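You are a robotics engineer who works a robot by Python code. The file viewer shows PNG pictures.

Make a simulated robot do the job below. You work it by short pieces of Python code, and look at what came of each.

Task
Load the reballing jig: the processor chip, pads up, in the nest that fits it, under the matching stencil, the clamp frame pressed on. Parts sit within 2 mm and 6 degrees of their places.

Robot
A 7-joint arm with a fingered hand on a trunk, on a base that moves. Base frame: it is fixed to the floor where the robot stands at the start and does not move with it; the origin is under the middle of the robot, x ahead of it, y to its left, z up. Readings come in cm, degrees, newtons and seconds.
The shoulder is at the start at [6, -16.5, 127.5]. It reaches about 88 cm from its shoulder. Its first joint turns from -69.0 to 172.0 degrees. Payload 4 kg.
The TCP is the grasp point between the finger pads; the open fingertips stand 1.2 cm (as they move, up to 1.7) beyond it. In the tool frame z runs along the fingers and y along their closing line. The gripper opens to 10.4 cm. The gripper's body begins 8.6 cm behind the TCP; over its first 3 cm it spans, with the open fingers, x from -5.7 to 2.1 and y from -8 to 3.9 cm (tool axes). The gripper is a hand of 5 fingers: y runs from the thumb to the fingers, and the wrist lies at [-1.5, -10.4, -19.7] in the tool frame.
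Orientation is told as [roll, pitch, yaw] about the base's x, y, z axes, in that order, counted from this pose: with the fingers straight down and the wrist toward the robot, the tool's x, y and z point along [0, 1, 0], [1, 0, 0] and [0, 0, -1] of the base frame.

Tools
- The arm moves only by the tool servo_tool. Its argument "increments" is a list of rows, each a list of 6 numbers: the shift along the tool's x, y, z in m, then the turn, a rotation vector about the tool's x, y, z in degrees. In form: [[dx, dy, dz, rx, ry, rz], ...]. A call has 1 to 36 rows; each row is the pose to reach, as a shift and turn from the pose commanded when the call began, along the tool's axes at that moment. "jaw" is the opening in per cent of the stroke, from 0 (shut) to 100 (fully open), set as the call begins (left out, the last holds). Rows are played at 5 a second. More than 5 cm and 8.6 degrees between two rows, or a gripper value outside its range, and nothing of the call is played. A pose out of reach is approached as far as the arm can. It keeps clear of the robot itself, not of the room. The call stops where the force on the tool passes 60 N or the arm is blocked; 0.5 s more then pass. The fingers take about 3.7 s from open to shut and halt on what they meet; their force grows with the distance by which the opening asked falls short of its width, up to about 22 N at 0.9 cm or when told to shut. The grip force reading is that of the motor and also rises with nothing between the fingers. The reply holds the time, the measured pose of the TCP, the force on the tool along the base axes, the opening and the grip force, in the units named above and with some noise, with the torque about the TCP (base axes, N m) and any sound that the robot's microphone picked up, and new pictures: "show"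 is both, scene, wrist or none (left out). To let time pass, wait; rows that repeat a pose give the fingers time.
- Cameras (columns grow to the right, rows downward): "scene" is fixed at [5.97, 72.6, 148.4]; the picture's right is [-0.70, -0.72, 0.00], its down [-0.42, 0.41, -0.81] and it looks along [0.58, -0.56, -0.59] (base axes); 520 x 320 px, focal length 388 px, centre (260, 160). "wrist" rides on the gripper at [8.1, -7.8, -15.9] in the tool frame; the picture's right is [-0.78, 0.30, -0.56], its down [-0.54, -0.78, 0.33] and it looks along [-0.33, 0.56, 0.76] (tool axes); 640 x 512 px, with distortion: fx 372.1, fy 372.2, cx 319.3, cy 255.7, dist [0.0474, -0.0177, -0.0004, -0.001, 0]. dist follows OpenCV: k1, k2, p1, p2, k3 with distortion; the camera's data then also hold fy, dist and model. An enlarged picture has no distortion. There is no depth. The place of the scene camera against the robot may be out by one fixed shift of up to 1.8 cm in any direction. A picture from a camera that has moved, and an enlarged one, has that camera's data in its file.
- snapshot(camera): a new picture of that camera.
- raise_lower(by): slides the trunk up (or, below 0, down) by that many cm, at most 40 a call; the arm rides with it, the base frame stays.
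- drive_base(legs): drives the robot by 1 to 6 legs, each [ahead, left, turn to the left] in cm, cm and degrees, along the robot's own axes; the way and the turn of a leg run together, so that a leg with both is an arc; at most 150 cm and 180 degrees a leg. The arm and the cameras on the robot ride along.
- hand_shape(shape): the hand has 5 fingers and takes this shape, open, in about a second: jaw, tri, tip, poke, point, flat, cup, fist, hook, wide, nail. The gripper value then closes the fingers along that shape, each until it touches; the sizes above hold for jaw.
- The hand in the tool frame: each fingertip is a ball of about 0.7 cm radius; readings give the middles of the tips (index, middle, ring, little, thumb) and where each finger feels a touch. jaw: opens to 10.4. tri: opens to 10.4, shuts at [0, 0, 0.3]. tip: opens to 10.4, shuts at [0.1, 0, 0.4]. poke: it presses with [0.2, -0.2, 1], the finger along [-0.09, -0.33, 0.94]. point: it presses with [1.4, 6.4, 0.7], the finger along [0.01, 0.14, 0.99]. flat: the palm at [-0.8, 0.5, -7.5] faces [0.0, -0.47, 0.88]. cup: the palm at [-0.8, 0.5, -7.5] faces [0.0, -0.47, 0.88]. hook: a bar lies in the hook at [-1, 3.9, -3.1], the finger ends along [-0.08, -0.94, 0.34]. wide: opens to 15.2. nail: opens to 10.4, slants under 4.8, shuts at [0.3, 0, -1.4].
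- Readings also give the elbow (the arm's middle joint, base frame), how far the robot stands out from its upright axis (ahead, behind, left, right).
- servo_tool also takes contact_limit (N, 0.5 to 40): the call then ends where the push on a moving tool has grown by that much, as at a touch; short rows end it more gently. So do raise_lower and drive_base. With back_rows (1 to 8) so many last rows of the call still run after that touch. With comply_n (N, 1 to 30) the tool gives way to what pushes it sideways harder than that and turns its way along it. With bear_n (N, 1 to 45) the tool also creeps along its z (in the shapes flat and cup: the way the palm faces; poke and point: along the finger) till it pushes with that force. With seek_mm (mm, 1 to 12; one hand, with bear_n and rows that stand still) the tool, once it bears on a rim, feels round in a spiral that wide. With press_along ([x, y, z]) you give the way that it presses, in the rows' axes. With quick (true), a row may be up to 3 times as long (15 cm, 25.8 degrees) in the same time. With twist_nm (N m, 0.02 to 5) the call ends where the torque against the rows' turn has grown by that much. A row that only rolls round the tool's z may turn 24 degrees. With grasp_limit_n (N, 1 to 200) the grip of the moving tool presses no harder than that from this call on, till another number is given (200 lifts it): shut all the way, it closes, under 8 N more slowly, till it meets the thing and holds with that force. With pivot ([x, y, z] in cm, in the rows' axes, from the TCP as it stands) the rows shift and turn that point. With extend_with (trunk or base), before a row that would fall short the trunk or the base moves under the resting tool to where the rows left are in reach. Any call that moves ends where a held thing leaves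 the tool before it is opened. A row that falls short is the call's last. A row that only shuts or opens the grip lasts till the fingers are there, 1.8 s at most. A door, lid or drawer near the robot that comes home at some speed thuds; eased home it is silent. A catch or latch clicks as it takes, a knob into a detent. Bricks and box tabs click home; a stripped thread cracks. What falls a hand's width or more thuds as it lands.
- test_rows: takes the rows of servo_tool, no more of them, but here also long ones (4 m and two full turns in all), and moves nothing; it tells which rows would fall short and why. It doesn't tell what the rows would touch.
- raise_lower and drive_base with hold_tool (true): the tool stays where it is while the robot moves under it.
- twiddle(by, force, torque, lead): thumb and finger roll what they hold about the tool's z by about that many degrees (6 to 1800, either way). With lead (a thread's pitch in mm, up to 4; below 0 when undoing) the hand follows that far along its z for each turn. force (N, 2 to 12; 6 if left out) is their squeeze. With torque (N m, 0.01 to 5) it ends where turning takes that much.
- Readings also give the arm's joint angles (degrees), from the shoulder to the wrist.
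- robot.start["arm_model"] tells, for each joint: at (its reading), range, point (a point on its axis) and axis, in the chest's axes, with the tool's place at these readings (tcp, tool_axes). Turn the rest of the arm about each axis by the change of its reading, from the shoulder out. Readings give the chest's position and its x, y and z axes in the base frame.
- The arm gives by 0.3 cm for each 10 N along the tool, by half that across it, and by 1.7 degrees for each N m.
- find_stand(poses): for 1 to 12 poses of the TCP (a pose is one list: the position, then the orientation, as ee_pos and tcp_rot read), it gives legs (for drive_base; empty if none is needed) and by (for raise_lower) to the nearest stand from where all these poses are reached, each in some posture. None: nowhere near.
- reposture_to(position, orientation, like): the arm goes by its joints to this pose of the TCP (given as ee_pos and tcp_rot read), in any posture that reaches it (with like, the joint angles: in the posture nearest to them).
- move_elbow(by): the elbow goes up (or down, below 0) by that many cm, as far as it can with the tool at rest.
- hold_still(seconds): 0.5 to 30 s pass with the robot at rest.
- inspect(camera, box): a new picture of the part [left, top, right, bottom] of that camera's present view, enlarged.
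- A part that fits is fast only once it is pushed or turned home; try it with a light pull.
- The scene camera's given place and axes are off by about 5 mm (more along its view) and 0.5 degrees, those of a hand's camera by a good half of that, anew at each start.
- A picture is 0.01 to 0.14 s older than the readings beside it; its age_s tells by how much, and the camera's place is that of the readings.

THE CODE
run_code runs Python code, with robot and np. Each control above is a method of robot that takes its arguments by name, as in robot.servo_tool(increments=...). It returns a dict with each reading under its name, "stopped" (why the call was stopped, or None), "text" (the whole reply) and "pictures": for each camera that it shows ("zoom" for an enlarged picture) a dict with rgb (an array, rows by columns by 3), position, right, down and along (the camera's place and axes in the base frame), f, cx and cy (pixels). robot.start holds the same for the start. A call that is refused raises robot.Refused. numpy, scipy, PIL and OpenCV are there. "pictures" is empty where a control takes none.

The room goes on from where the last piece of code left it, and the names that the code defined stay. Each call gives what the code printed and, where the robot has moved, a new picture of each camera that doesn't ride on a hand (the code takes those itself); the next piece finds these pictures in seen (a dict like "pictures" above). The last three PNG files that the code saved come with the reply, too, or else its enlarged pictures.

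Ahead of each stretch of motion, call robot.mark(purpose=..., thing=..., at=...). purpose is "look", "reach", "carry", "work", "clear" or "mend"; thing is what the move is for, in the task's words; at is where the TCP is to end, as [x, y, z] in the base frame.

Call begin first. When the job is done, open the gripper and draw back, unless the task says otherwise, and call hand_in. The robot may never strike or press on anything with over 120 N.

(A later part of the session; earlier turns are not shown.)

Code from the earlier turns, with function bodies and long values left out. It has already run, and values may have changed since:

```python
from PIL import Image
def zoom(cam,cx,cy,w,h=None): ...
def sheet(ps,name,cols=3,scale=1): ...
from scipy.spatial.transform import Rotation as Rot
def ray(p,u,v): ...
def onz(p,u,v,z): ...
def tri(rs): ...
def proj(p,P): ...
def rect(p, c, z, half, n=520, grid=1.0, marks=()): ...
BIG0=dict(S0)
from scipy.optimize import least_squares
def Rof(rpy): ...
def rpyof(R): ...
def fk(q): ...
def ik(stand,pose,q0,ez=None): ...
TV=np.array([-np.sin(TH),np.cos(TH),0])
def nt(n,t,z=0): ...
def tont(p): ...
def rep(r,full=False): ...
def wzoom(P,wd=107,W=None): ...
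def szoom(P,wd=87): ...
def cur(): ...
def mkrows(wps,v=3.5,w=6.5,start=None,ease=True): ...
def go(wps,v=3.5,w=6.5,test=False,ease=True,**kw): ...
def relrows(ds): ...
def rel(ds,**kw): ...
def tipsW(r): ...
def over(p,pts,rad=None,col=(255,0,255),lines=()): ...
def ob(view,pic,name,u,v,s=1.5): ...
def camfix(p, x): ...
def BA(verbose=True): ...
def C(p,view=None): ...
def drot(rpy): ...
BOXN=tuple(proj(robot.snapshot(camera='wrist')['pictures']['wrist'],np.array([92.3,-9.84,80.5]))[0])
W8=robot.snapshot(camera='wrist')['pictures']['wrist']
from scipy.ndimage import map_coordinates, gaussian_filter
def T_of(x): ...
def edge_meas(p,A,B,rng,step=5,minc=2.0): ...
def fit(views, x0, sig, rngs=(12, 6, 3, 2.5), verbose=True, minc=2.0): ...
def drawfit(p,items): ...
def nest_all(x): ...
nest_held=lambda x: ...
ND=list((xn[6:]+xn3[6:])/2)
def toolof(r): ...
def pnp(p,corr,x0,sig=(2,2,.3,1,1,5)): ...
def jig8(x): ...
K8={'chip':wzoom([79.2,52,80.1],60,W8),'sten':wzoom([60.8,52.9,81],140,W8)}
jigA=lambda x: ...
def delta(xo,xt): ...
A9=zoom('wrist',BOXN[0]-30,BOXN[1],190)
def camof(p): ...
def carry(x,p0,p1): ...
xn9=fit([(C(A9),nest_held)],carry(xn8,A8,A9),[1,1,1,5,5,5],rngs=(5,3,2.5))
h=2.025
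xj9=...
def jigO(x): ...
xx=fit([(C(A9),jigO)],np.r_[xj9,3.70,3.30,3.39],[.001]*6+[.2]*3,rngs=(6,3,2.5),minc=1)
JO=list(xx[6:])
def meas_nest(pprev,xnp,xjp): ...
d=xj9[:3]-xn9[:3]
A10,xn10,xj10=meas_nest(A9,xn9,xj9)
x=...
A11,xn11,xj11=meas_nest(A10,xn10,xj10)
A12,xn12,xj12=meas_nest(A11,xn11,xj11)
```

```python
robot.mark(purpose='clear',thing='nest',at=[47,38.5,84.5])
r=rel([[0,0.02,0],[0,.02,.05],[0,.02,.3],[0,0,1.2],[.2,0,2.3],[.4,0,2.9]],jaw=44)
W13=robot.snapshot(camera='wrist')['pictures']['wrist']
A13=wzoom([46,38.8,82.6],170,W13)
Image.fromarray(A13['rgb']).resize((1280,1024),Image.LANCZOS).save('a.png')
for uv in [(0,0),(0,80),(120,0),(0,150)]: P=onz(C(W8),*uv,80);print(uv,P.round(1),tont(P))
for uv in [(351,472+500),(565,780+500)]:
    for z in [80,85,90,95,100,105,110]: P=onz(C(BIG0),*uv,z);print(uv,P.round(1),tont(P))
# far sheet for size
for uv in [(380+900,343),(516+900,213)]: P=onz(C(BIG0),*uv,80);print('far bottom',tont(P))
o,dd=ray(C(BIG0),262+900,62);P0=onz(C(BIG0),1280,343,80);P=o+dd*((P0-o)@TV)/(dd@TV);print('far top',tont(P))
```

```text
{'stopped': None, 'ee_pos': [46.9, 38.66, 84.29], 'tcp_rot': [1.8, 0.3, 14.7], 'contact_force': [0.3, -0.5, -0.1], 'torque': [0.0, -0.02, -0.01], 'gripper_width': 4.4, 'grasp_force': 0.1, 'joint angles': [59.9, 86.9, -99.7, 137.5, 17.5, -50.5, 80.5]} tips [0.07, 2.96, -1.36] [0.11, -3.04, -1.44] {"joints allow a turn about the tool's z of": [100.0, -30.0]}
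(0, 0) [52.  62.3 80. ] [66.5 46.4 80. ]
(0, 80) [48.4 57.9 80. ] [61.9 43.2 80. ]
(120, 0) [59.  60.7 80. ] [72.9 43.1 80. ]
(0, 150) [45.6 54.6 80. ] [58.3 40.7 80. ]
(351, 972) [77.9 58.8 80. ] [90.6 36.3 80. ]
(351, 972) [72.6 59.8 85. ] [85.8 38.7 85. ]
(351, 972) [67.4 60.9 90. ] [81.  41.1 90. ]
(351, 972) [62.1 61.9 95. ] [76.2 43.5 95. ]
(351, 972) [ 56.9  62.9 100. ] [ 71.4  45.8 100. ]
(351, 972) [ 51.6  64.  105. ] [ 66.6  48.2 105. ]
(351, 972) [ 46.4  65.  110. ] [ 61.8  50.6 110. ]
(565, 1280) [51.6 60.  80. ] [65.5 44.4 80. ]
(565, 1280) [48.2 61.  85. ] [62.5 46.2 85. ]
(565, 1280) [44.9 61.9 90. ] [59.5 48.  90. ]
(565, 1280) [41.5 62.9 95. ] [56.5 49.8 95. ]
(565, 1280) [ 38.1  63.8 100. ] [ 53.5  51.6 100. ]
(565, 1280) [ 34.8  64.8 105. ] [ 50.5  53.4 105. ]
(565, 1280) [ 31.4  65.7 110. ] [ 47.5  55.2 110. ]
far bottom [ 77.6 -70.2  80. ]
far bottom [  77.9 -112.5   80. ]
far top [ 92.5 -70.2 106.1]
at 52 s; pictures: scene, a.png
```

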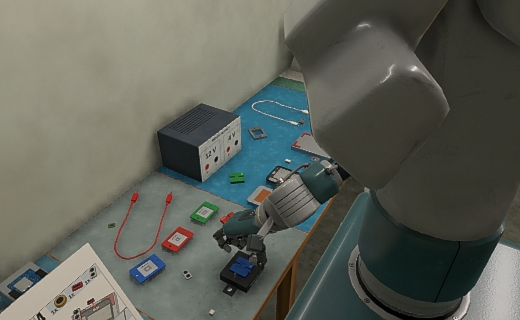

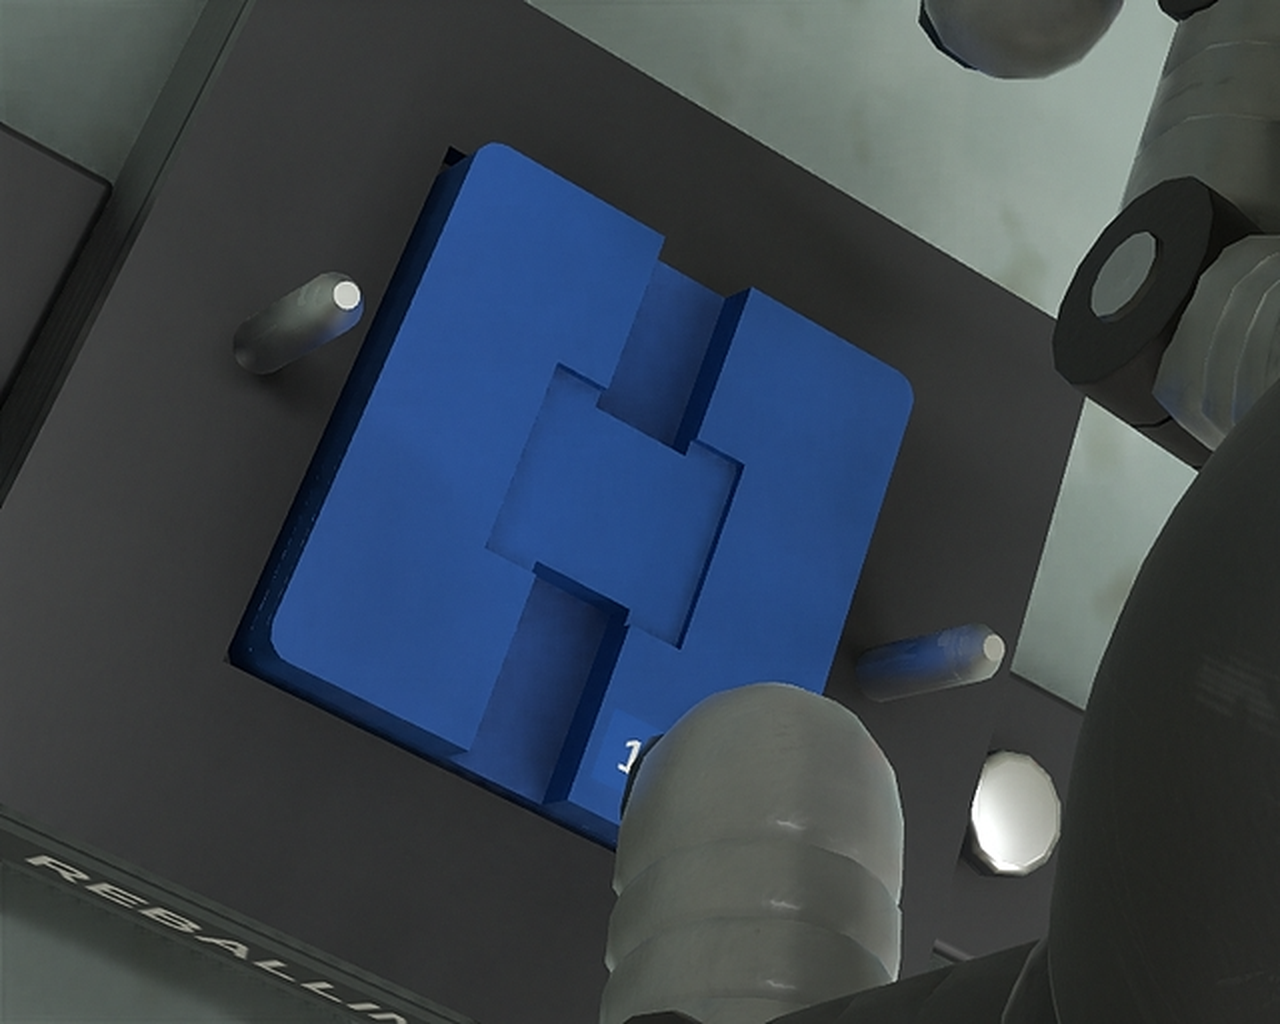

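```python
a,b=ND[:2]
x=pnp(C(A13),[([a,b,0],(558/2,363/2)),([a,-b,0],(745/2,463/2)),([-a,-b,0],(683/2,648/2)),([-a,b,0],(486/2,547/2))],[46,38.8,82.6,0,0,15])
nest13=lambda x:[nest_all(x)[i] for i in (0,2,3,5,6,7,8,9,12,13)]
xn13=fit([(C(A13),nest13)],x,[1,1,1,5,5,5],rngs=(4,3,2.5))
xj13=pnp(C(A13),[([h,h,0],(449/2,146/2)),([-h,h,0],(224/2,661/2)),([0,2.7,1.52],(346/2,295/2)),([0,-2.7,1.52],(993/2,649/2))],xj12,sig=(1,1,.5,.1,.1,2))
print('nest-jig',(xn13-xj13).round(3))
CD=[.7,.8,.12]
xc=pnp(C(K8['chip']),[([-.7,.8,0],(226,166)),([.7,.8,0],(325,191)),([.7,-.8,0],(379,319)),([-.7,-.8,0],(280,297))],[79.3,52,80.15,0,0,-29],sig=(2,2,.05,.1,.1,5))
rect(C(K8['chip']),xc,xc[2],1.6,n=700).save('a.png')
wp=[[50,39.5,85.5,1,0,12],[68,46,86,0,0,-14],[xc[0]-.15,xc[1]-.1,82.0,0,0,xc[5]]]
t=go(wp,test=True)
```

```text
pnp [46.2  38.89 82.44 -0.23  0.16 15.59] 0.5
fit [46.163, 38.917, 82.502, -0.257, -0.032, 15.152] sd [0.007, 0.004, 0.015, 0.113, 0.108, 0.04] n 158 med 0.07
pnp [ 4.614e+01  3.894e+01  8.201e+01 -1.800e-01  5.000e-02  1.516e+01] 0.6
nest-jig [ 0.027 -0.026  0.495 -0.078 -0.079 -0.009]
pnp [ 7.939e+01  5.209e+01  8.011e+01  1.000e-02 -4.000e-02 -2.926e+01] 1.7
13 0.032704480854273466 4.7802551835873075
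every row is in reach
fingertips at the last pose, as now bent (base frame): [[81.8, 50.4, 83.5], [78.4, 51.2, 86.8], [77.2, 50.0, 87.8], [76.6, 49.1, 88.4], [76.5, 53.4, 83.5]]
at 52 s; pictures: scene, a.png
```

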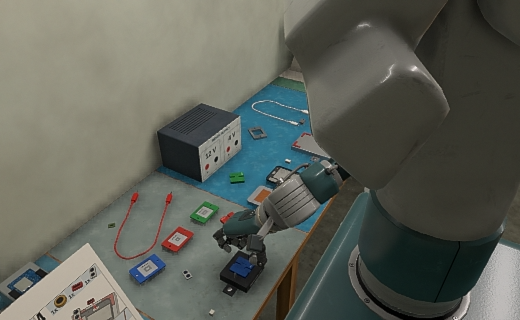

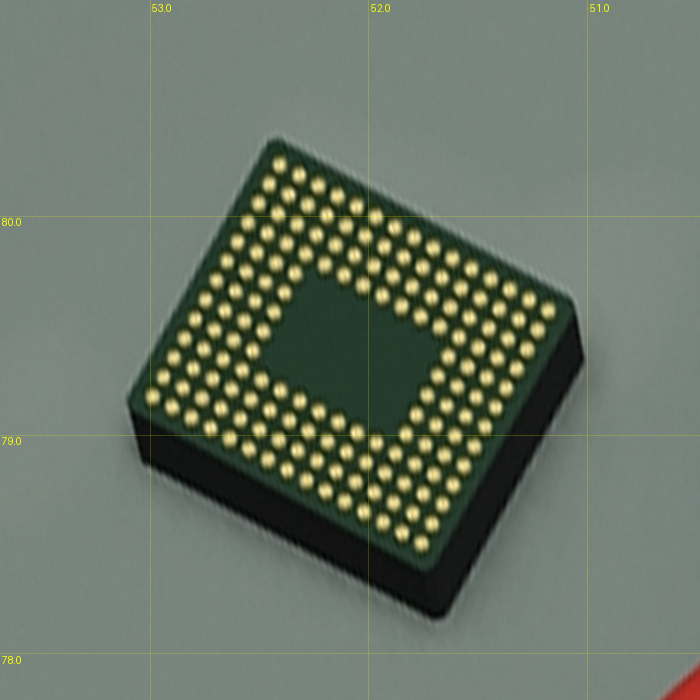

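```python
robot.mark(purpose='reach',thing='processor chip',at=[79.3,52.0,79.4])
wp[-1][2]=81.2
r=go(wp,jaw=23);print(r['fingertips'])
W14=robot.snapshot(camera='wrist')['pictures']['wrist'];R14=r
A14=wzoom([79.3,52.05,81],150,W14)
Image.fromarray(A14['rgb']).resize((1280,1024),Image.LANCZOS).save('a.png')
Image.fromarray(W14['rgb']).save('b.png')
Image.fromarray(szoom([79,52,84],130)['rgb']).resize((1040,640),Image.LANCZOS).save('c.png')
```

```text
{'stopped': None, 'ee_pos': [79.28, 51.56, 81.22], 'tcp_rot': [-0.1, 0.1, -29.4], 'contact_force': [0.1, 0.2, 0.4], 'torque': [0.02, -0.01, -0.02], 'gripper_width': 2.34, 'grasp_force': 0.1, 'joint angles': [70.1, 26.7, -88.1, 59.5, 39.4, -70.9, 89.8]} tips [0.3, 1.95, -1.27] [0.16, -2.04, -1.51] {"joints allow a turn about the tool's z of": [40.0, -60.0]}
[[0.3, 1.95, -1.27], [-0.84, -0.39, -4.71], [-2.43, -0.7, -5.47], [-3.68, -0.82, -6.29], [0.16, -2.04, -1.51]]
at 55 s; pictures: scene, a.png, b.png, c.png
```

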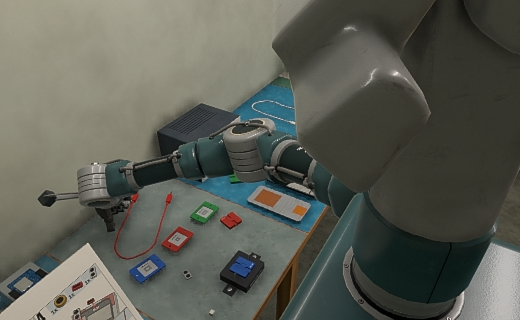

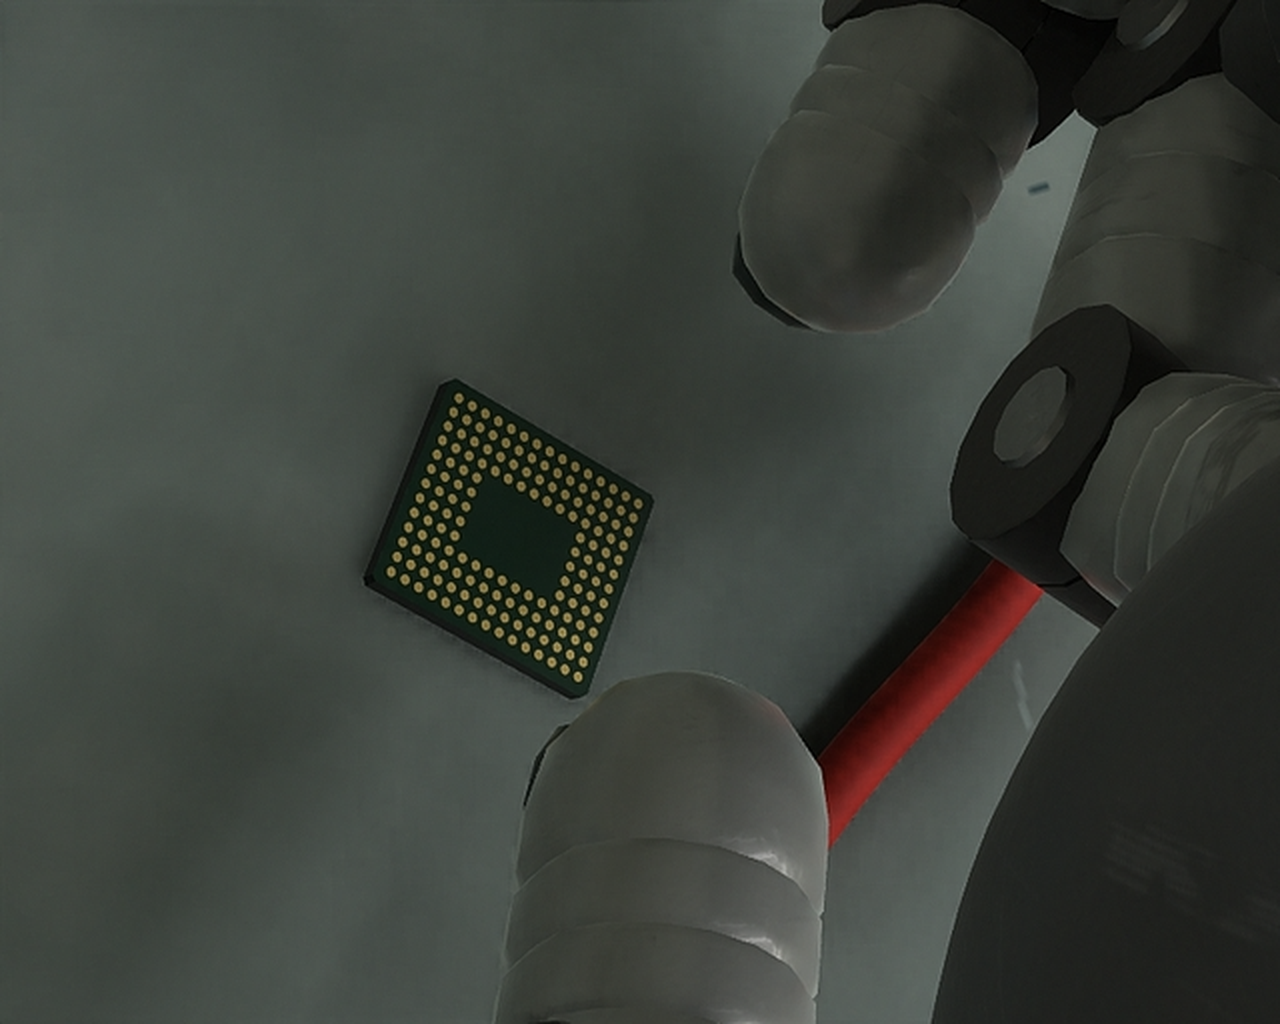

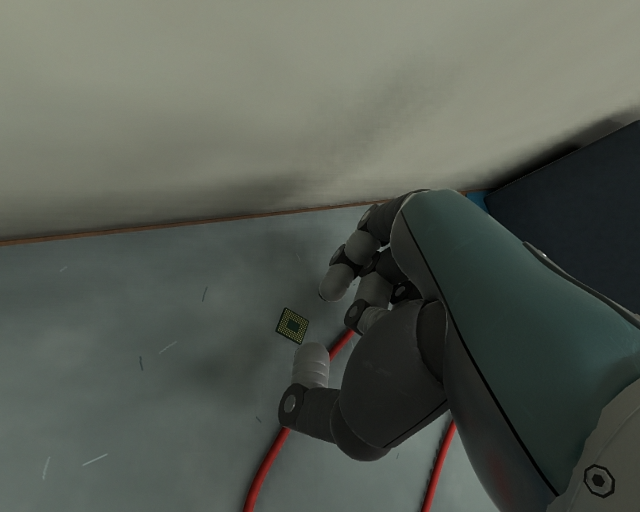

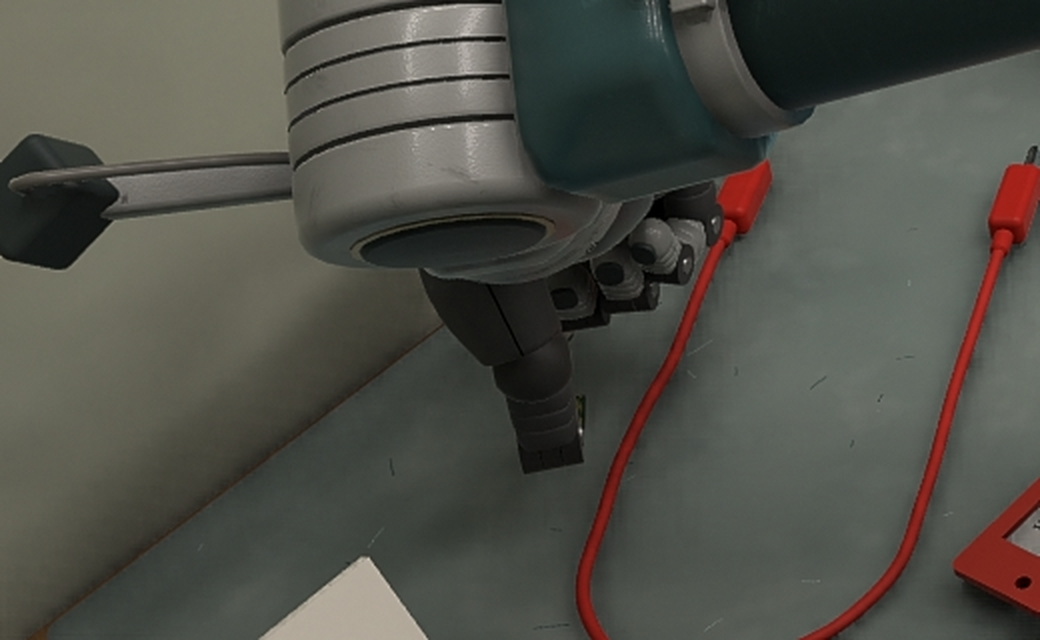

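```python
from scipy import ndimage as ndi
from scipy.spatial import cKDTree
PADS=np.array([[i*.1,j*.1,0] for i in range(-6,7) for j in range(-7,8) if abs(i)>2 or abs(j)>3])
def blobs(p):
    im=gaussian_filter(p['rgb'].astype(float),(.7,.7,0));m=(im[...,0]+im[...,1])/2-im[...,2];m=np.where((im[...,1]>.7*im[...,0])&(im[...,0]>.85*im[...,1]),m,0)
    th=np.percentile(m[m>10],90)*.55;lab,n=ndi.label(m>th);idx=np.arange(1,n+1)
    ar=ndi.sum(m>th,lab,idx);c=np.array(ndi.center_of_mass(m-th,lab,idx))[:,::-1]+.5
    return c[(ar>.5*np.median(ar))&(ar<2*np.median(ar))]
def fitchip(p,x0,sig=(1,1,1,10,10,10)):
    B=blobs(p);x=np.array(x0,float)
    for it in range(4):
        R,t=T_of(x);dd,k=cKDTree(B).query(proj(p,PADS@R.T+t));ok=dd<(3 if it<2 else 1)
        s=least_squares(lambda y:np.r_[(proj(p,PADS[ok]@T_of(y)[0].T+y[:3])-B[k[ok]]).ravel()/.2,(y-np.array(x0))/np.array(sig)],x);x=s.x
    print('chip',x.round(3).tolist(),'pads',ok.sum(),'rms',(s.fun[:-6].std()*.2).round(2));return x
x=pnp(C(A14),[([.6,.7,0],(459/2,398/2)),([.6,-.7,0],(638/2,503/2)),([-.6,-.7,0],(578/2,677/2)),([-.6,.7,0],(391/2,572/2))],xc)
xc14=fitchip(C(A14),x)
p0,Rs=cur();print('chip in tool',(xc14[:3]-p0)@Rs)
mid=p0+Rs@np.array([.25,-.05,0])
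d=xc14[:3]-mid;d[2]=79.75-p0[2];print(d)
a=drot([0,-.5,xc14[5]])
r=rel([[d[0]*.6,d[1]*.6,d[2]*.3,*a],[d[0],d[1],d[2]*.7,*a],[*d,*a]],contact_limit=2.5)
W15=robot.snapshot(camera='wrist')['pictures']['wrist']
BOXC=tuple(proj(W15,cur()[0]+cur()[1]@np.array([.25,0,-.6]))[0])
A15=zoom('wrist',*BOXC,130)
Image.fromarray(A15['rgb']).resize((1280,1024),Image.LANCZOS).save('a.png')
```

```text
pnp [ 7.942e+01  5.232e+01  8.025e+01 -5.000e-02 -1.600e-01 -2.870e+01] 0.2
chip [79.417, 52.318, 80.244, -0.127, -0.119, -28.805] pads 160 rms 0.04
chip in tool [ 0.72947315 -0.25132751  0.97547449]
[ 0.05765547  0.5159085  -1.47      ]
{'stopped': None, 'ee_pos': [79.18, 52.13, 79.64], 'tcp_rot': [0.3, -0.8, -28.8], 'contact_force': [1.1, 0.4, 0.0], 'torque': [0.0, -0.01, 0.0], 'gripper_width': 2.34, 'grasp_force': 0.1, 'joint angles': [68.8, 25.5, -88.5, 58.1, 37.5, -69.3, 91.0]} tips [0.3, 1.95, -1.27] [0.16, -2.04, -1.51] {"joints allow a turn about the tool's z of": [40.0, -60.0]}
at 56 s; pictures: scene, a.png
```

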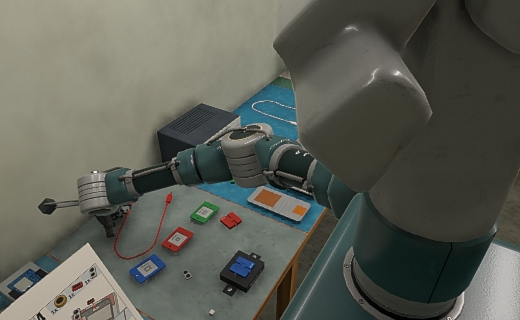

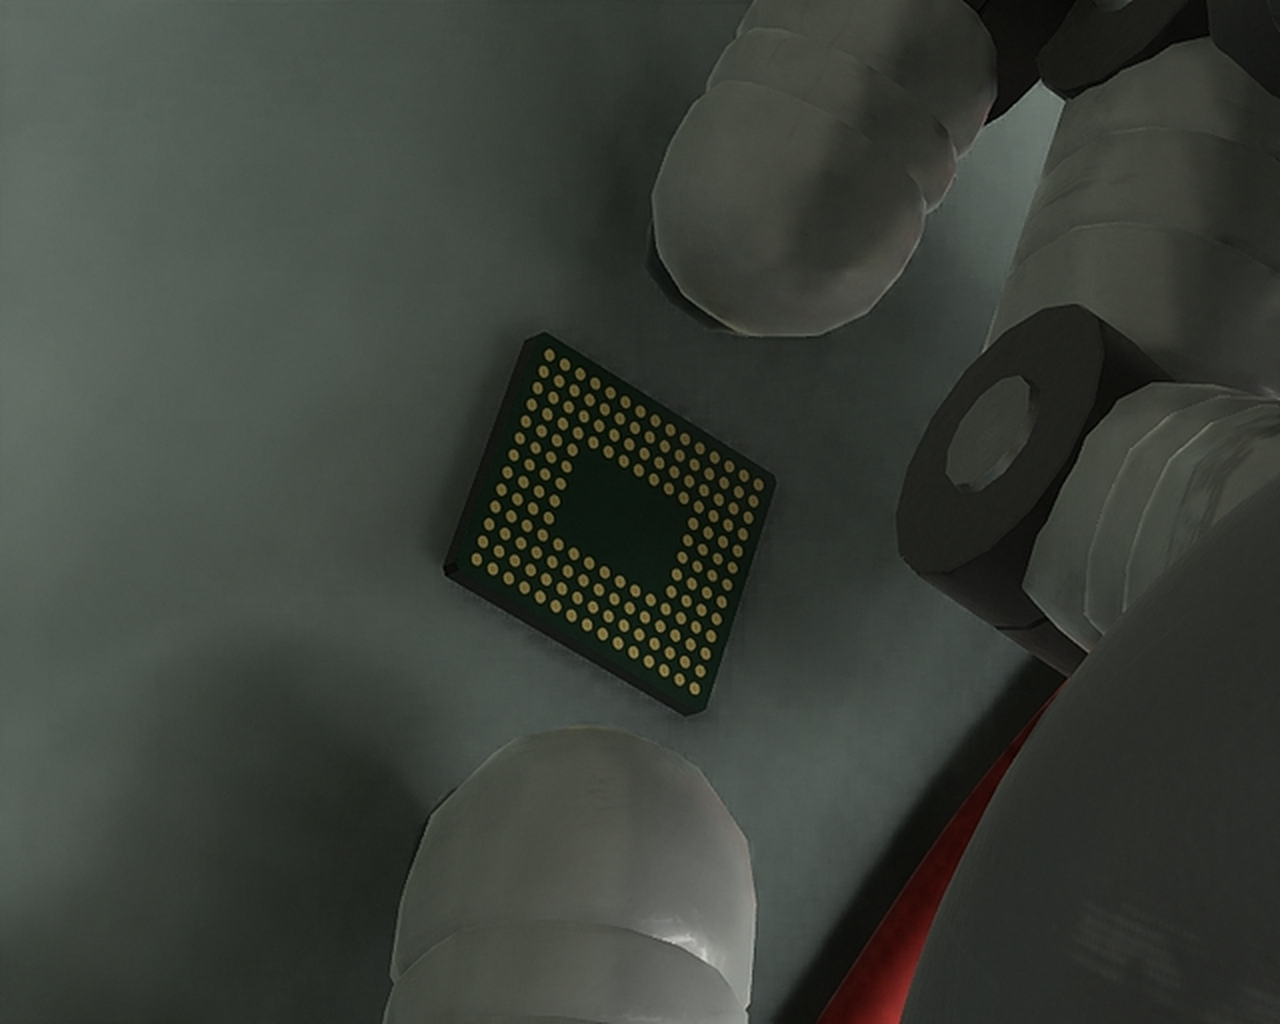

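```python
x=pnp(C(A15),[([.6,.7,0],(550/2,355/2)),([.6,-.7,0],(758/2,485/2)),([-.6,-.7,0],(695/2,688/2)),([-.6,.7,0],(477/2,559/2))],xc14)
xc15=fitchip(C(A15),x)
p0,Rs=cur();print('chip in tool',(xc15[:3]-p0)@Rs)
r=rel([[0,0,-.1],[0,0,-.2],[0,0,-.2]],bear_n=3);print(r['text'])
A16=zoom('wrist',*BOXC,130)
Image.fromarray(A16['rgb']).resize((1280,1024),Image.LANCZOS).save('a.png')
```

```text
pnp [ 7.938e+01  5.229e+01  8.019e+01 -4.000e-02  3.000e-02 -2.895e+01] 0.2
chip [79.375, 52.306, 80.206, -0.019, -0.087, -28.887] pads 160 rms 0.04
chip in tool [ 0.25088759  0.09426836 -0.56353536]
{'stopped': None, 'ee_pos': [79.15, 52.28, 79.4], 'tcp_rot': [0.3, -0.8, -28.8], 'contact_force': [0.6, 0.2, 0.5], 'torque': [-0.01, -0.04, -0.04], 'gripper_width': 2.36, 'grasp_force': 0.1, 'joint angles': [68.4, 25.1, -88.5, 57.4, 37.2, -68.8, 91.1]} tips [0.28, 1.88, -1.36] [0.16, -2.04, -1.51] {'touch': [[0.64, 1.47, -0.76], None, None, None, None], "joints allow a turn about the tool's z of": [40.0, -60.0]}
time_s: 56.8
ee_pos: [79.15, 52.28, 79.4]
tcp_rot: [0.3, -0.8, -28.8]
contact_force: [0.6, 0.2, 0.5]
torque: [-0.01, -0.04, -0.04]
gripper_width: 2.36
grasp_force: 0.1
shape: nail
fingertips: [[0.28, 1.88, -1.36], [-0.84, -0.39, -4.71], [-2.43, -0.7, -5.47], [-3.68, -0.82, -6.29], [0.16, -2.04, -1.51]]
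touch: [[0.64, 1.47, -0.76], -, -, -, -]
joint angles: [68.4, 25.1, -88.5, 57.4, 37.2, -68.8, 91.1]
elbow: [47.3, 34.6, 108.99]
joints allow a turn about the tool's z of: [40.0, -60.0]
trunk travel left (down, up): [-70.0, 21.0]
robot x, y, heading: [5.65, 53.88, 14.6]
stands out: [76.1, 24.0, 24.0, 36.1]
chest position: [5.81, 53.48, 120.54]
chest axes: [[0.9674, 0.2533, -0.0032], [-0.2533, 0.9674, 0.0021], [0.0036, -0.0012, 1.0]]
at 57 s; pictures: scene, a.png
```

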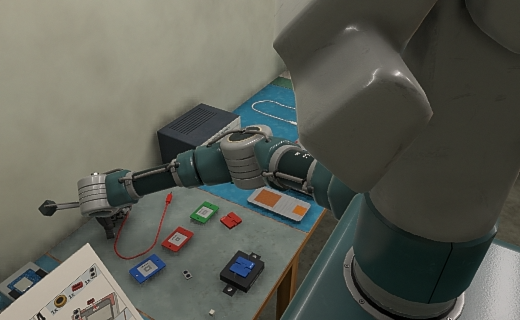

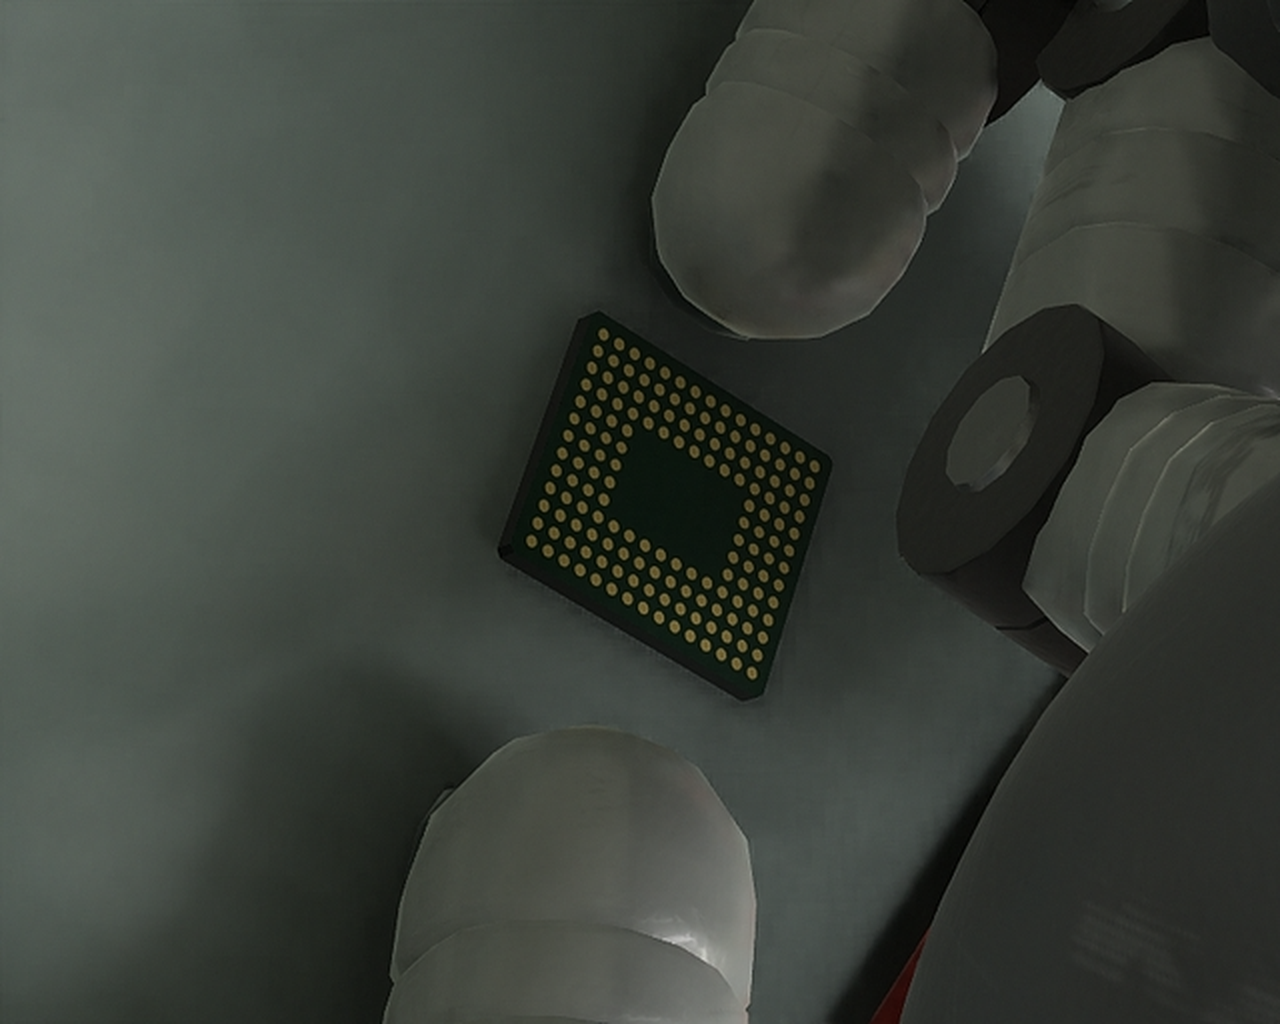

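```python
r=rep(robot.servo_tool(increments=[[-.001,.0015,.0006,0,0,0]]+[[-.001,.0015,.001,0,0,0]]*3,bear_n=3));print(r['fingertips'])
A16=zoom('wrist',*BOXC,130)
Image.fromarray(A16['rgb']).resize((1280,1024),Image.LANCZOS).save('a.png')
```

```text
{'stopped': None, 'ee_pos': [79.32, 52.08, 79.32], 'tcp_rot': [0.3, -0.7, -28.7], 'contact_force': [-1.4, 1.1, 3.4], 'torque': [0.03, 0.03, -0.03], 'gripper_width': 2.44, 'grasp_force': 0.0, 'joint angles': [68.3, 25.0, -88.4, 57.0, 37.3, -68.5, 90.8]} tips [0.3, 1.88, -1.44] [0.16, -2.04, -1.51] {'mean force': [-1.05, 1.1, 3.38], 'touch': [[0.59, 1.44, -0.68], None, None, None, [0.17, -2.14, -0.73]], "joints allow a turn about the tool's z of": [40.0, -60.0]}
[[0.3, 1.88, -1.44], [-0.84, -0.39, -4.71], [-2.43, -0.7, -5.47], [-3.68, -0.82, -6.29], [0.16, -2.04, -1.51]]
at 58 s; pictures: scene, a.png
```

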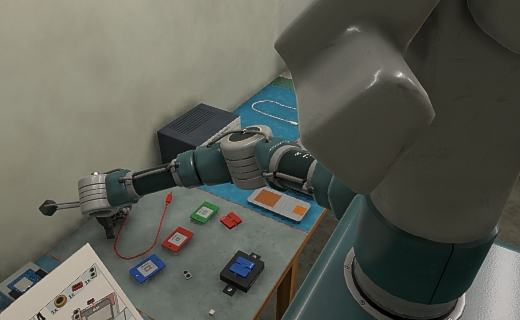

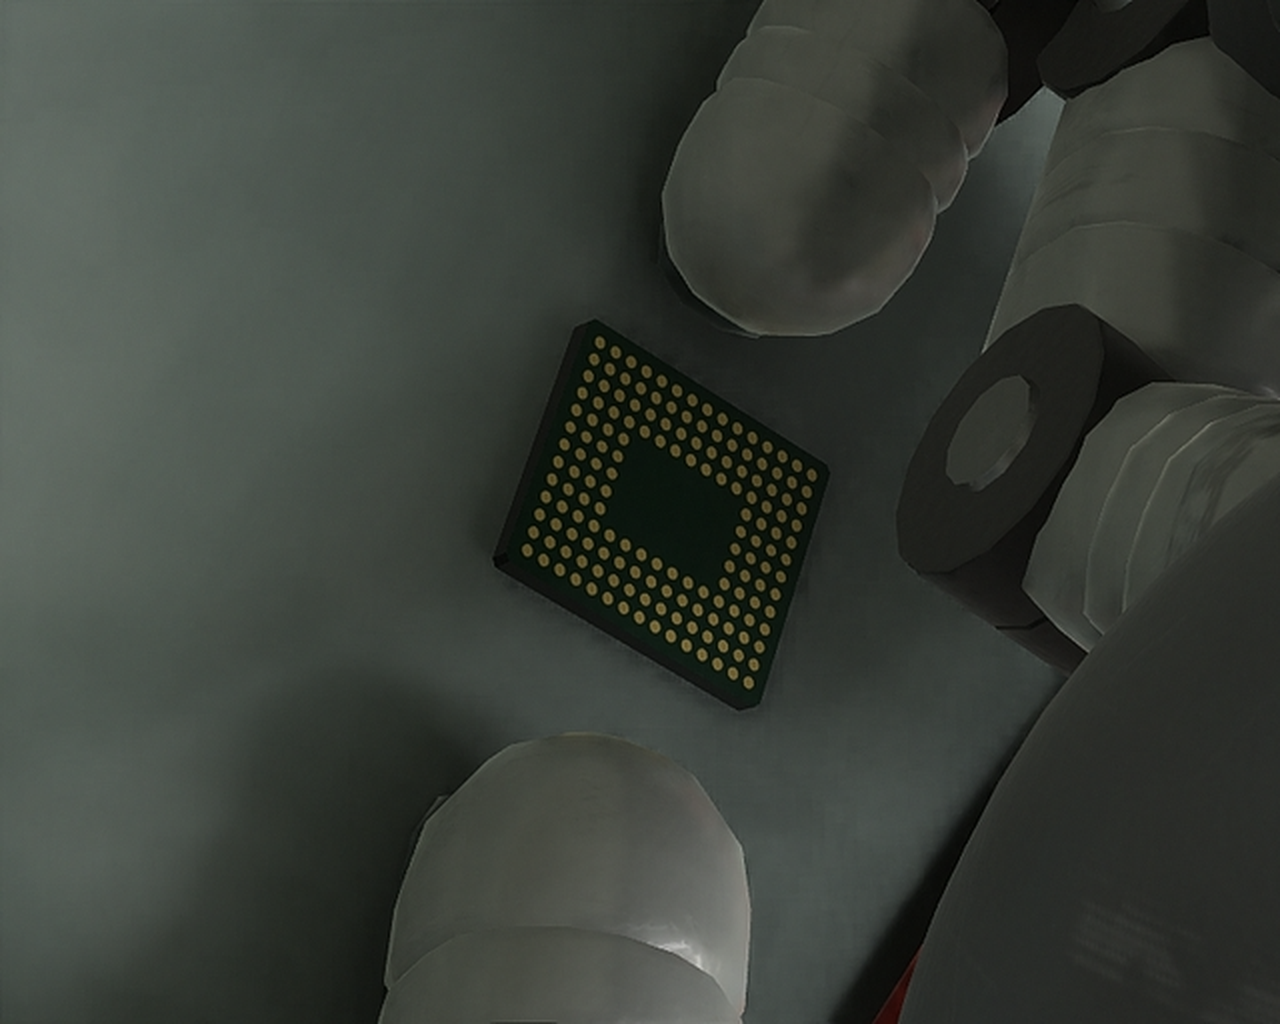

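```python
r=rep(robot.servo_tool(increments=[[0,0,0,0,0,0]],jaw=0,grasp_limit_n=5,bear_n=3));print(r['fingertips'])
A17=zoom('wrist',*BOXC,130)
Image.fromarray(A17['rgb']).resize((1280,1024),Image.LANCZOS).save('a.png')
```

```text
{'stopped': None, 'ee_pos': [79.26, 51.9, 79.38], 'tcp_rot': [0.4, -0.9, -28.8], 'contact_force': [-0.5, -0.7, 4.0], 'torque': [-0.01, 0.01, -0.01], 'gripper_width': 0.89, 'grasp_force': 5.6, 'joint angles': [68.4, 25.1, -88.4, 57.1, 37.2, -68.6, 90.8]} tips [0.43, 1.02, -1.38] [0.34, -1.35, -1.55] {'touch': [[0.04, 0.7, -0.75], None, None, None, [-0.13, -0.95, -0.69]], "joints allow a turn about the tool's z of": [40.0, -60.0]}
[[0.43, 1.02, -1.38], [-0.82, -0.42, -5.21], [-2.56, -0.68, -6.0], [-3.55, -0.82, -6.59], [0.34, -1.35, -1.55]]
at 60 s; pictures: scene, a.png
```

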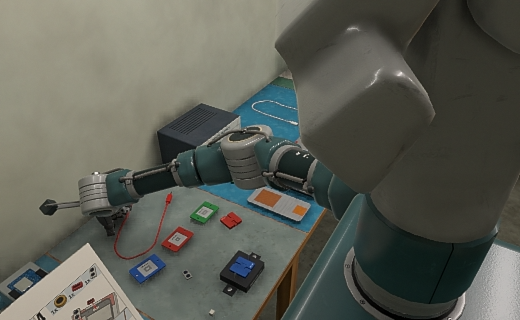

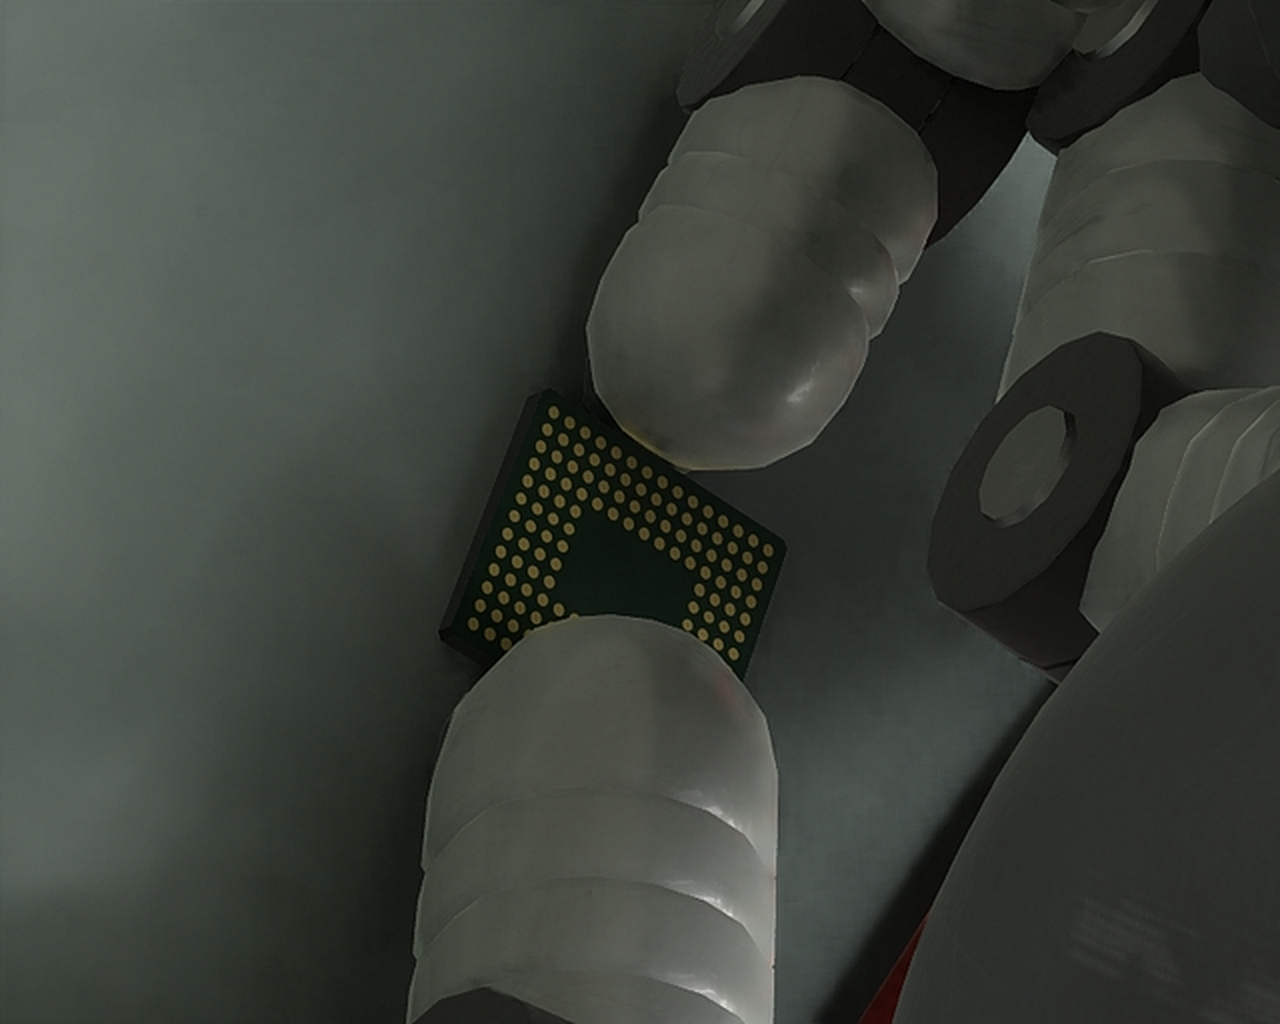

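```python
x=pnp(C(A17),[([.6,.7,0],(554/2,412/2)),([.6,-.7,0],(768/2,550/2)),([0,-.7,0],(734/2,653/2)),([-.6,.7,0],(473/2,624/2))],xc15)
xc17=fitchip(C(A17),x)
robot.mark(purpose='carry',thing='processor chip to the nest',at=[46.3,38.7,81.9])
r=rel([[0,0,.3],[0,0,1.0],[0,0,1.6]]);print(r['fingertips'])
A18=zoom('wrist',*BOXC,130)
sheet([A17,A18],'a.png',cols=2)
```

```text
pnp [ 79.2   52.5   80.22  -0.11  -0.27 -30.08] 0.3
chip [79.202, 52.485, 80.19, -0.164, -0.33, -30.17] pads 107 rms 0.05
{'stopped': None, 'ee_pos': [79.26, 52.11, 80.53], 'tcp_rot': [0.3, -0.8, -28.8], 'contact_force': [0.4, 0.1, 0.7], 'torque': [0.0, -0.01, 0.06], 'gripper_width': 0.81, 'grasp_force': 5.0, 'joint angles': [69.3, 26.2, -87.8, 59.4, 37.6, -70.5, 90.4]} tips [0.44, 1.14, -1.32] [0.34, -1.35, -1.55] {'touch': [[-0.16, 0.42, -0.73], None, None, None, [-0.06, -0.9, -0.73]], "joints allow a turn about the tool's z of": [40.0, -60.0]}
[[0.44, 1.14, -1.32], [-0.89, -0.3, -5.69], [-2.46, -0.59, -6.48], [-3.7, -0.66, -6.91], [0.34, -1.35, -1.55]]
at 61 s; pictures: scene, a.png
```

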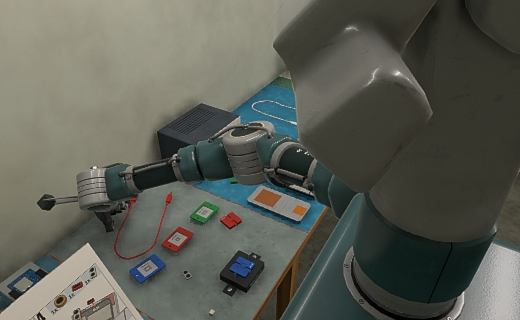

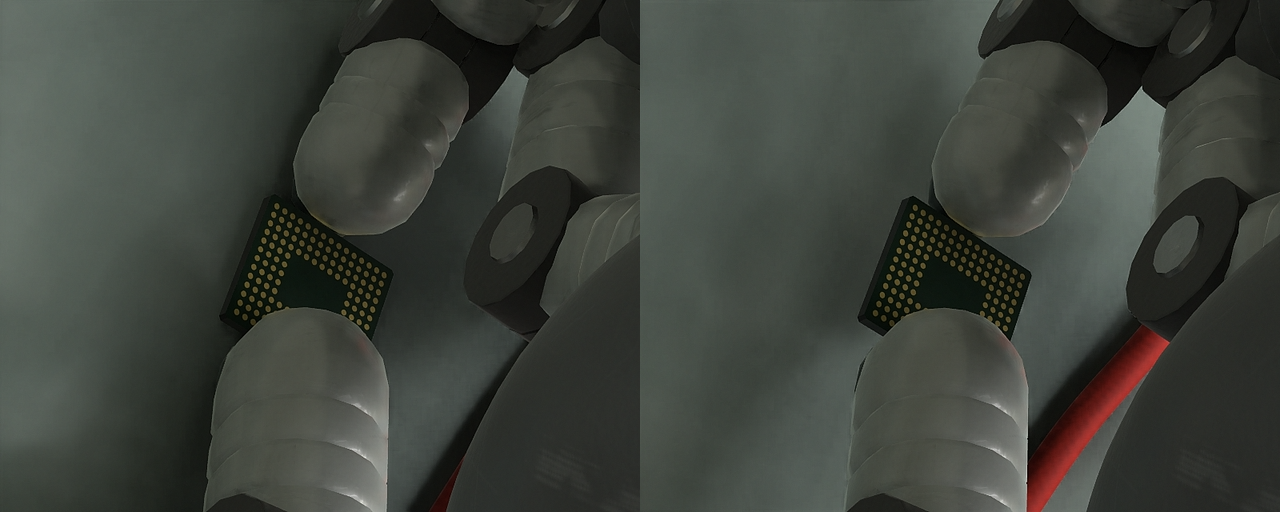

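```python
xc18=fitchip(C(A18),carry(xc17,A17,A18))
def tcp_for(xo,xt):
    d,a=delta(xo,xt);p,R=cur()
    return [*(p+d),*rpyof(Rot.from_rotvec(a,degrees=True).as_matrix()@R)]
xt=xn13.copy();xt[2]+=1.0;xt[3:5]=[-.15,0]
g=tcp_for(xc18,xt);print(np.round(g,2))
wp=[[77.5,51,84,0,0,-27],[66,45.5,86,0,0,-10],[g[0]+2,g[1]+.55,85,*g[3:]],g]
t=go(wp,test=True)
r=go(wp)
A19=zoom('wrist',BOXC[0]-15,BOXC[1],150)
xc19=fitchip(C(A19),carry(xc18,A18,A19))
drawfit(C(A19),[(nest_all,xn13)]).resize((1280,1024),Image.LANCZOS).save('a.png')
```

```text
chip [79.02, 52.52, 81.539, -0.319, 0.098, -30.301] pads 107 rms 0.05
[46.62 38.8  82.49  0.47 -0.9  16.65]
14 0.03475504667057877 5.972506001791717
every row is in reach
fingertips at the last pose, as now bent (base frame): [[47.6, 39.4, 84.2], [46.5, 37.7, 88.6], [46.7, 36.1, 89.3], [47.0, 34.9, 89.8], [45.2, 38.6, 84.4]]
{'stopped': None, 'ee_pos': [46.61, 38.69, 82.83], 'tcp_rot': [0.4, -0.6, 16.5], 'contact_force': [-0.2, 0.7, 0.0], 'torque': [-0.01, -0.02, 0.02], 'gripper_width': 0.81, 'grasp_force': 5.1, 'joint angles': [54.6, 85.2, -97.8, 136.2, 12.0, -50.2, 81.7]} tips [0.35, 1.0, -1.34] [0.34, -1.35, -1.55] {'touch': [[-0.1, 0.55, -0.65], None, None, None, [-0.04, -0.95, -0.67]], "joints allow a turn about the tool's z of": [100.0, -30.0]}
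chip [46.282, 38.979, 83.71, -0.294, 0.019, 15.485] pads 102 rms 0.05
at 64 s; pictures: scene, a.png
```

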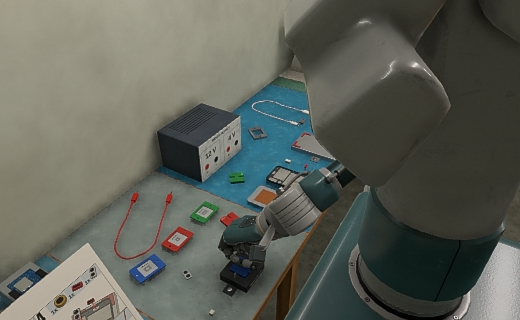

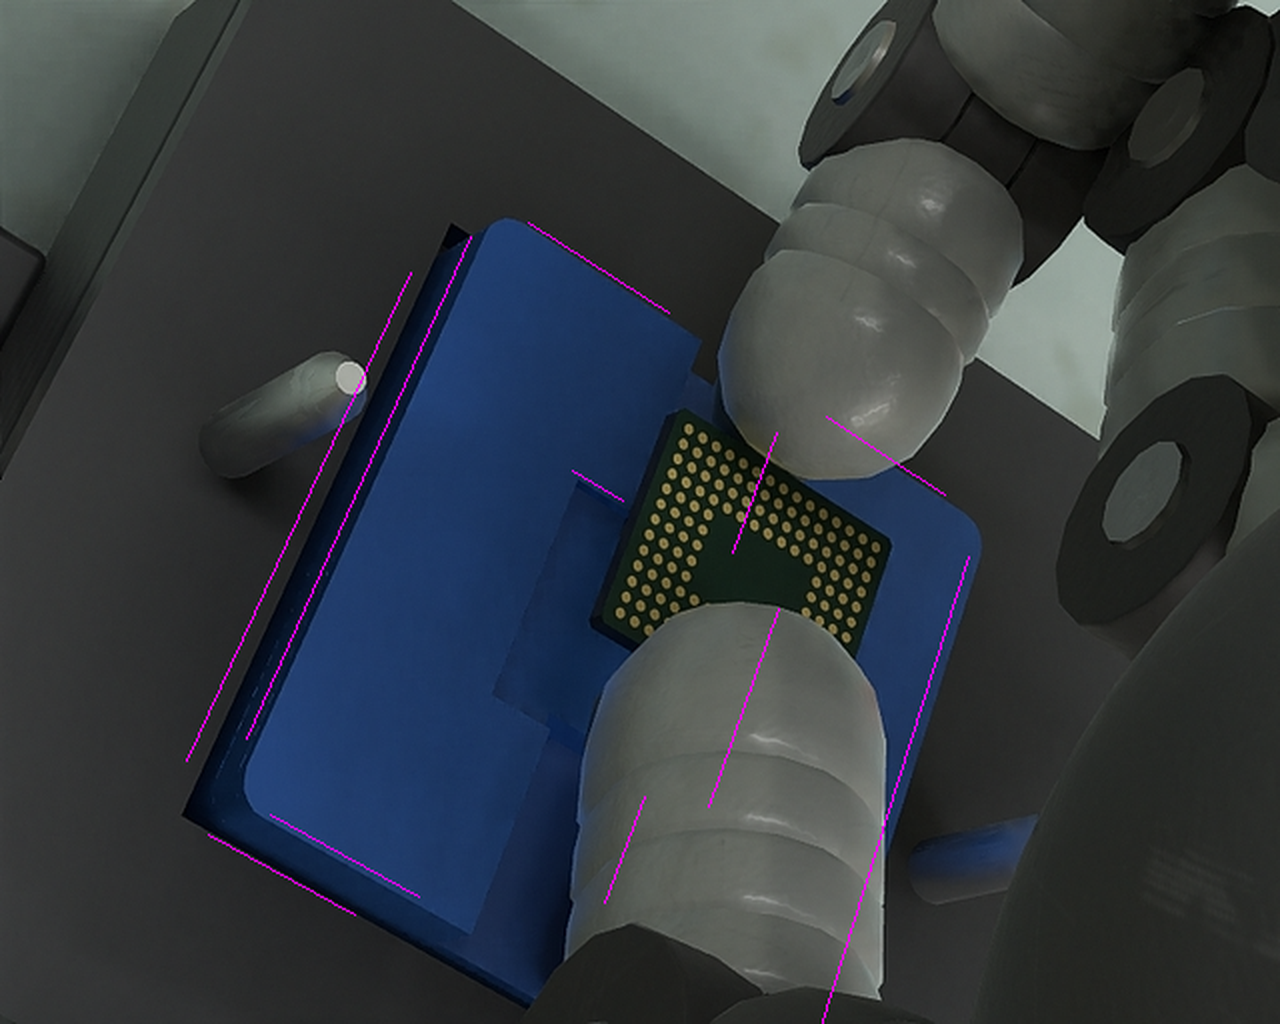

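```python
nestC=lambda x:[[[-1.7,2,0],[1.7,2,0]],[[2,1.7,0],[2,.7,0]],[[-2,1.7,0],[-2,.6,0]],[[2,-1.3,0],[2,-1.7,0]],[[-.3,-2,0],[1.7,-2,0]],[[-1.9,.4,0],[-.9,.4,0]]]
def pininit(A,x,off):
    g=A['rgb'].astype(float).min(2);R,t=T_of(x);pin=t+R@np.array(off);u,v=proj(C(A),pin)[0].astype(int)
    sub=gaussian_filter(g,3)[v-25:v+25,u-25:u+25];k=np.unravel_index(sub.argmax(),sub.shape)
    x0=x.copy();x0[:3]+=onz(C(A),u-25+k[1]+.5,v-25+k[0]+.5,pin[2])-pin;return x0
def relto(xa,xb):
    Ra,ta=T_of(xa);Rb,tb=T_of(xb);return np.r_[(ta-tb)@Rb,Rot.from_matrix(Rb.T@Ra).as_euler('xyz',degrees=True)]
LOG=[]
def meas_chip(prev,A=None,fn=None):
    Ap,xcp,xnp=prev
    if A is None: A=zoom('wrist',BOXC[0]-15,BOXC[1],150)
    xc=fitchip(C(A),carry(xcp,Ap,A))
    xn=fit([(C(A),fn or nestC)],pininit(A,xnp,[-.02,2.73,1.02]),[.3,.3,.2,.15,.15,1],rngs=(5,3,2.5),minc=1)
    e=relto(xc,xn);print('chip in nest (n,t,z,r,p,y)',e.round(3));LOG.append(e)
    drawfit(C(A),[(fn or nestC,xn)]).resize((1280,1024),Image.LANCZOS).save('a.png')
    return (A,xc,xn),e
M,e=meas_chip((A19,xc19,xn13),A19)
d=nt(-e[0],-e[1],-(e[2]-.15-.25));print(d)
r=rel([[d[0]*.7,d[1]*.7,d[2]*.45,-e[5]*.7],[d[0],d[1],d[2]*.85,-e[5]],[*d,-e[5]]])
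M,e=meas_chip(M)
```

```text
chip [46.282, 38.979, 83.71, -0.294, 0.019, 15.485] pads 102 rms 0.05
fit [46.111, 38.856, 82.568, -0.191, 0.064, 14.989] sd [0.006, 0.003, 0.011, 0.072, 0.078, 0.038] n 138 med 0.12
chip in nest (n,t,z,r,p,y) [ 0.195  0.07   1.142 -0.103 -0.047  0.496]
[-0.1700279  -0.11906265 -0.74245729]
{'stopped': None, 'ee_pos': [46.49, 38.53, 82.05], 'tcp_rot': [0.3, -0.5, 16.1], 'contact_force': [-0.4, 0.0, -0.9], 'torque': [-0.01, 0.01, -0.01], 'gripper_width': 0.81, 'grasp_force': 4.7, 'joint angles': [53.4, 84.8, -98.3, 135.5, 10.0, -49.9, 83.4]} tips [0.35, 1.0, -1.34] [0.34, -1.35, -1.55] {'touch': [[-0.07, 0.53, -0.73], None, None, None, [-0.06, -0.93, -0.75]], "joints allow a turn about the tool's z of": [100.0, -30.0]}
chip [46.038, 38.659, 82.882, -0.33, 0.148, 14.96] pads 103 rms 0.06
fit [46.072, 38.783, 82.545, -0.189, 0.082, 14.97] sd [0.007, 0.003, 0.011, 0.071, 0.077, 0.037] n 131 med 0.1
chip in nest (n,t,z,r,p,y) [-0.066 -0.112  0.337 -0.141  0.066 -0.009]
at 65 s; pictures: scene, a.png
```

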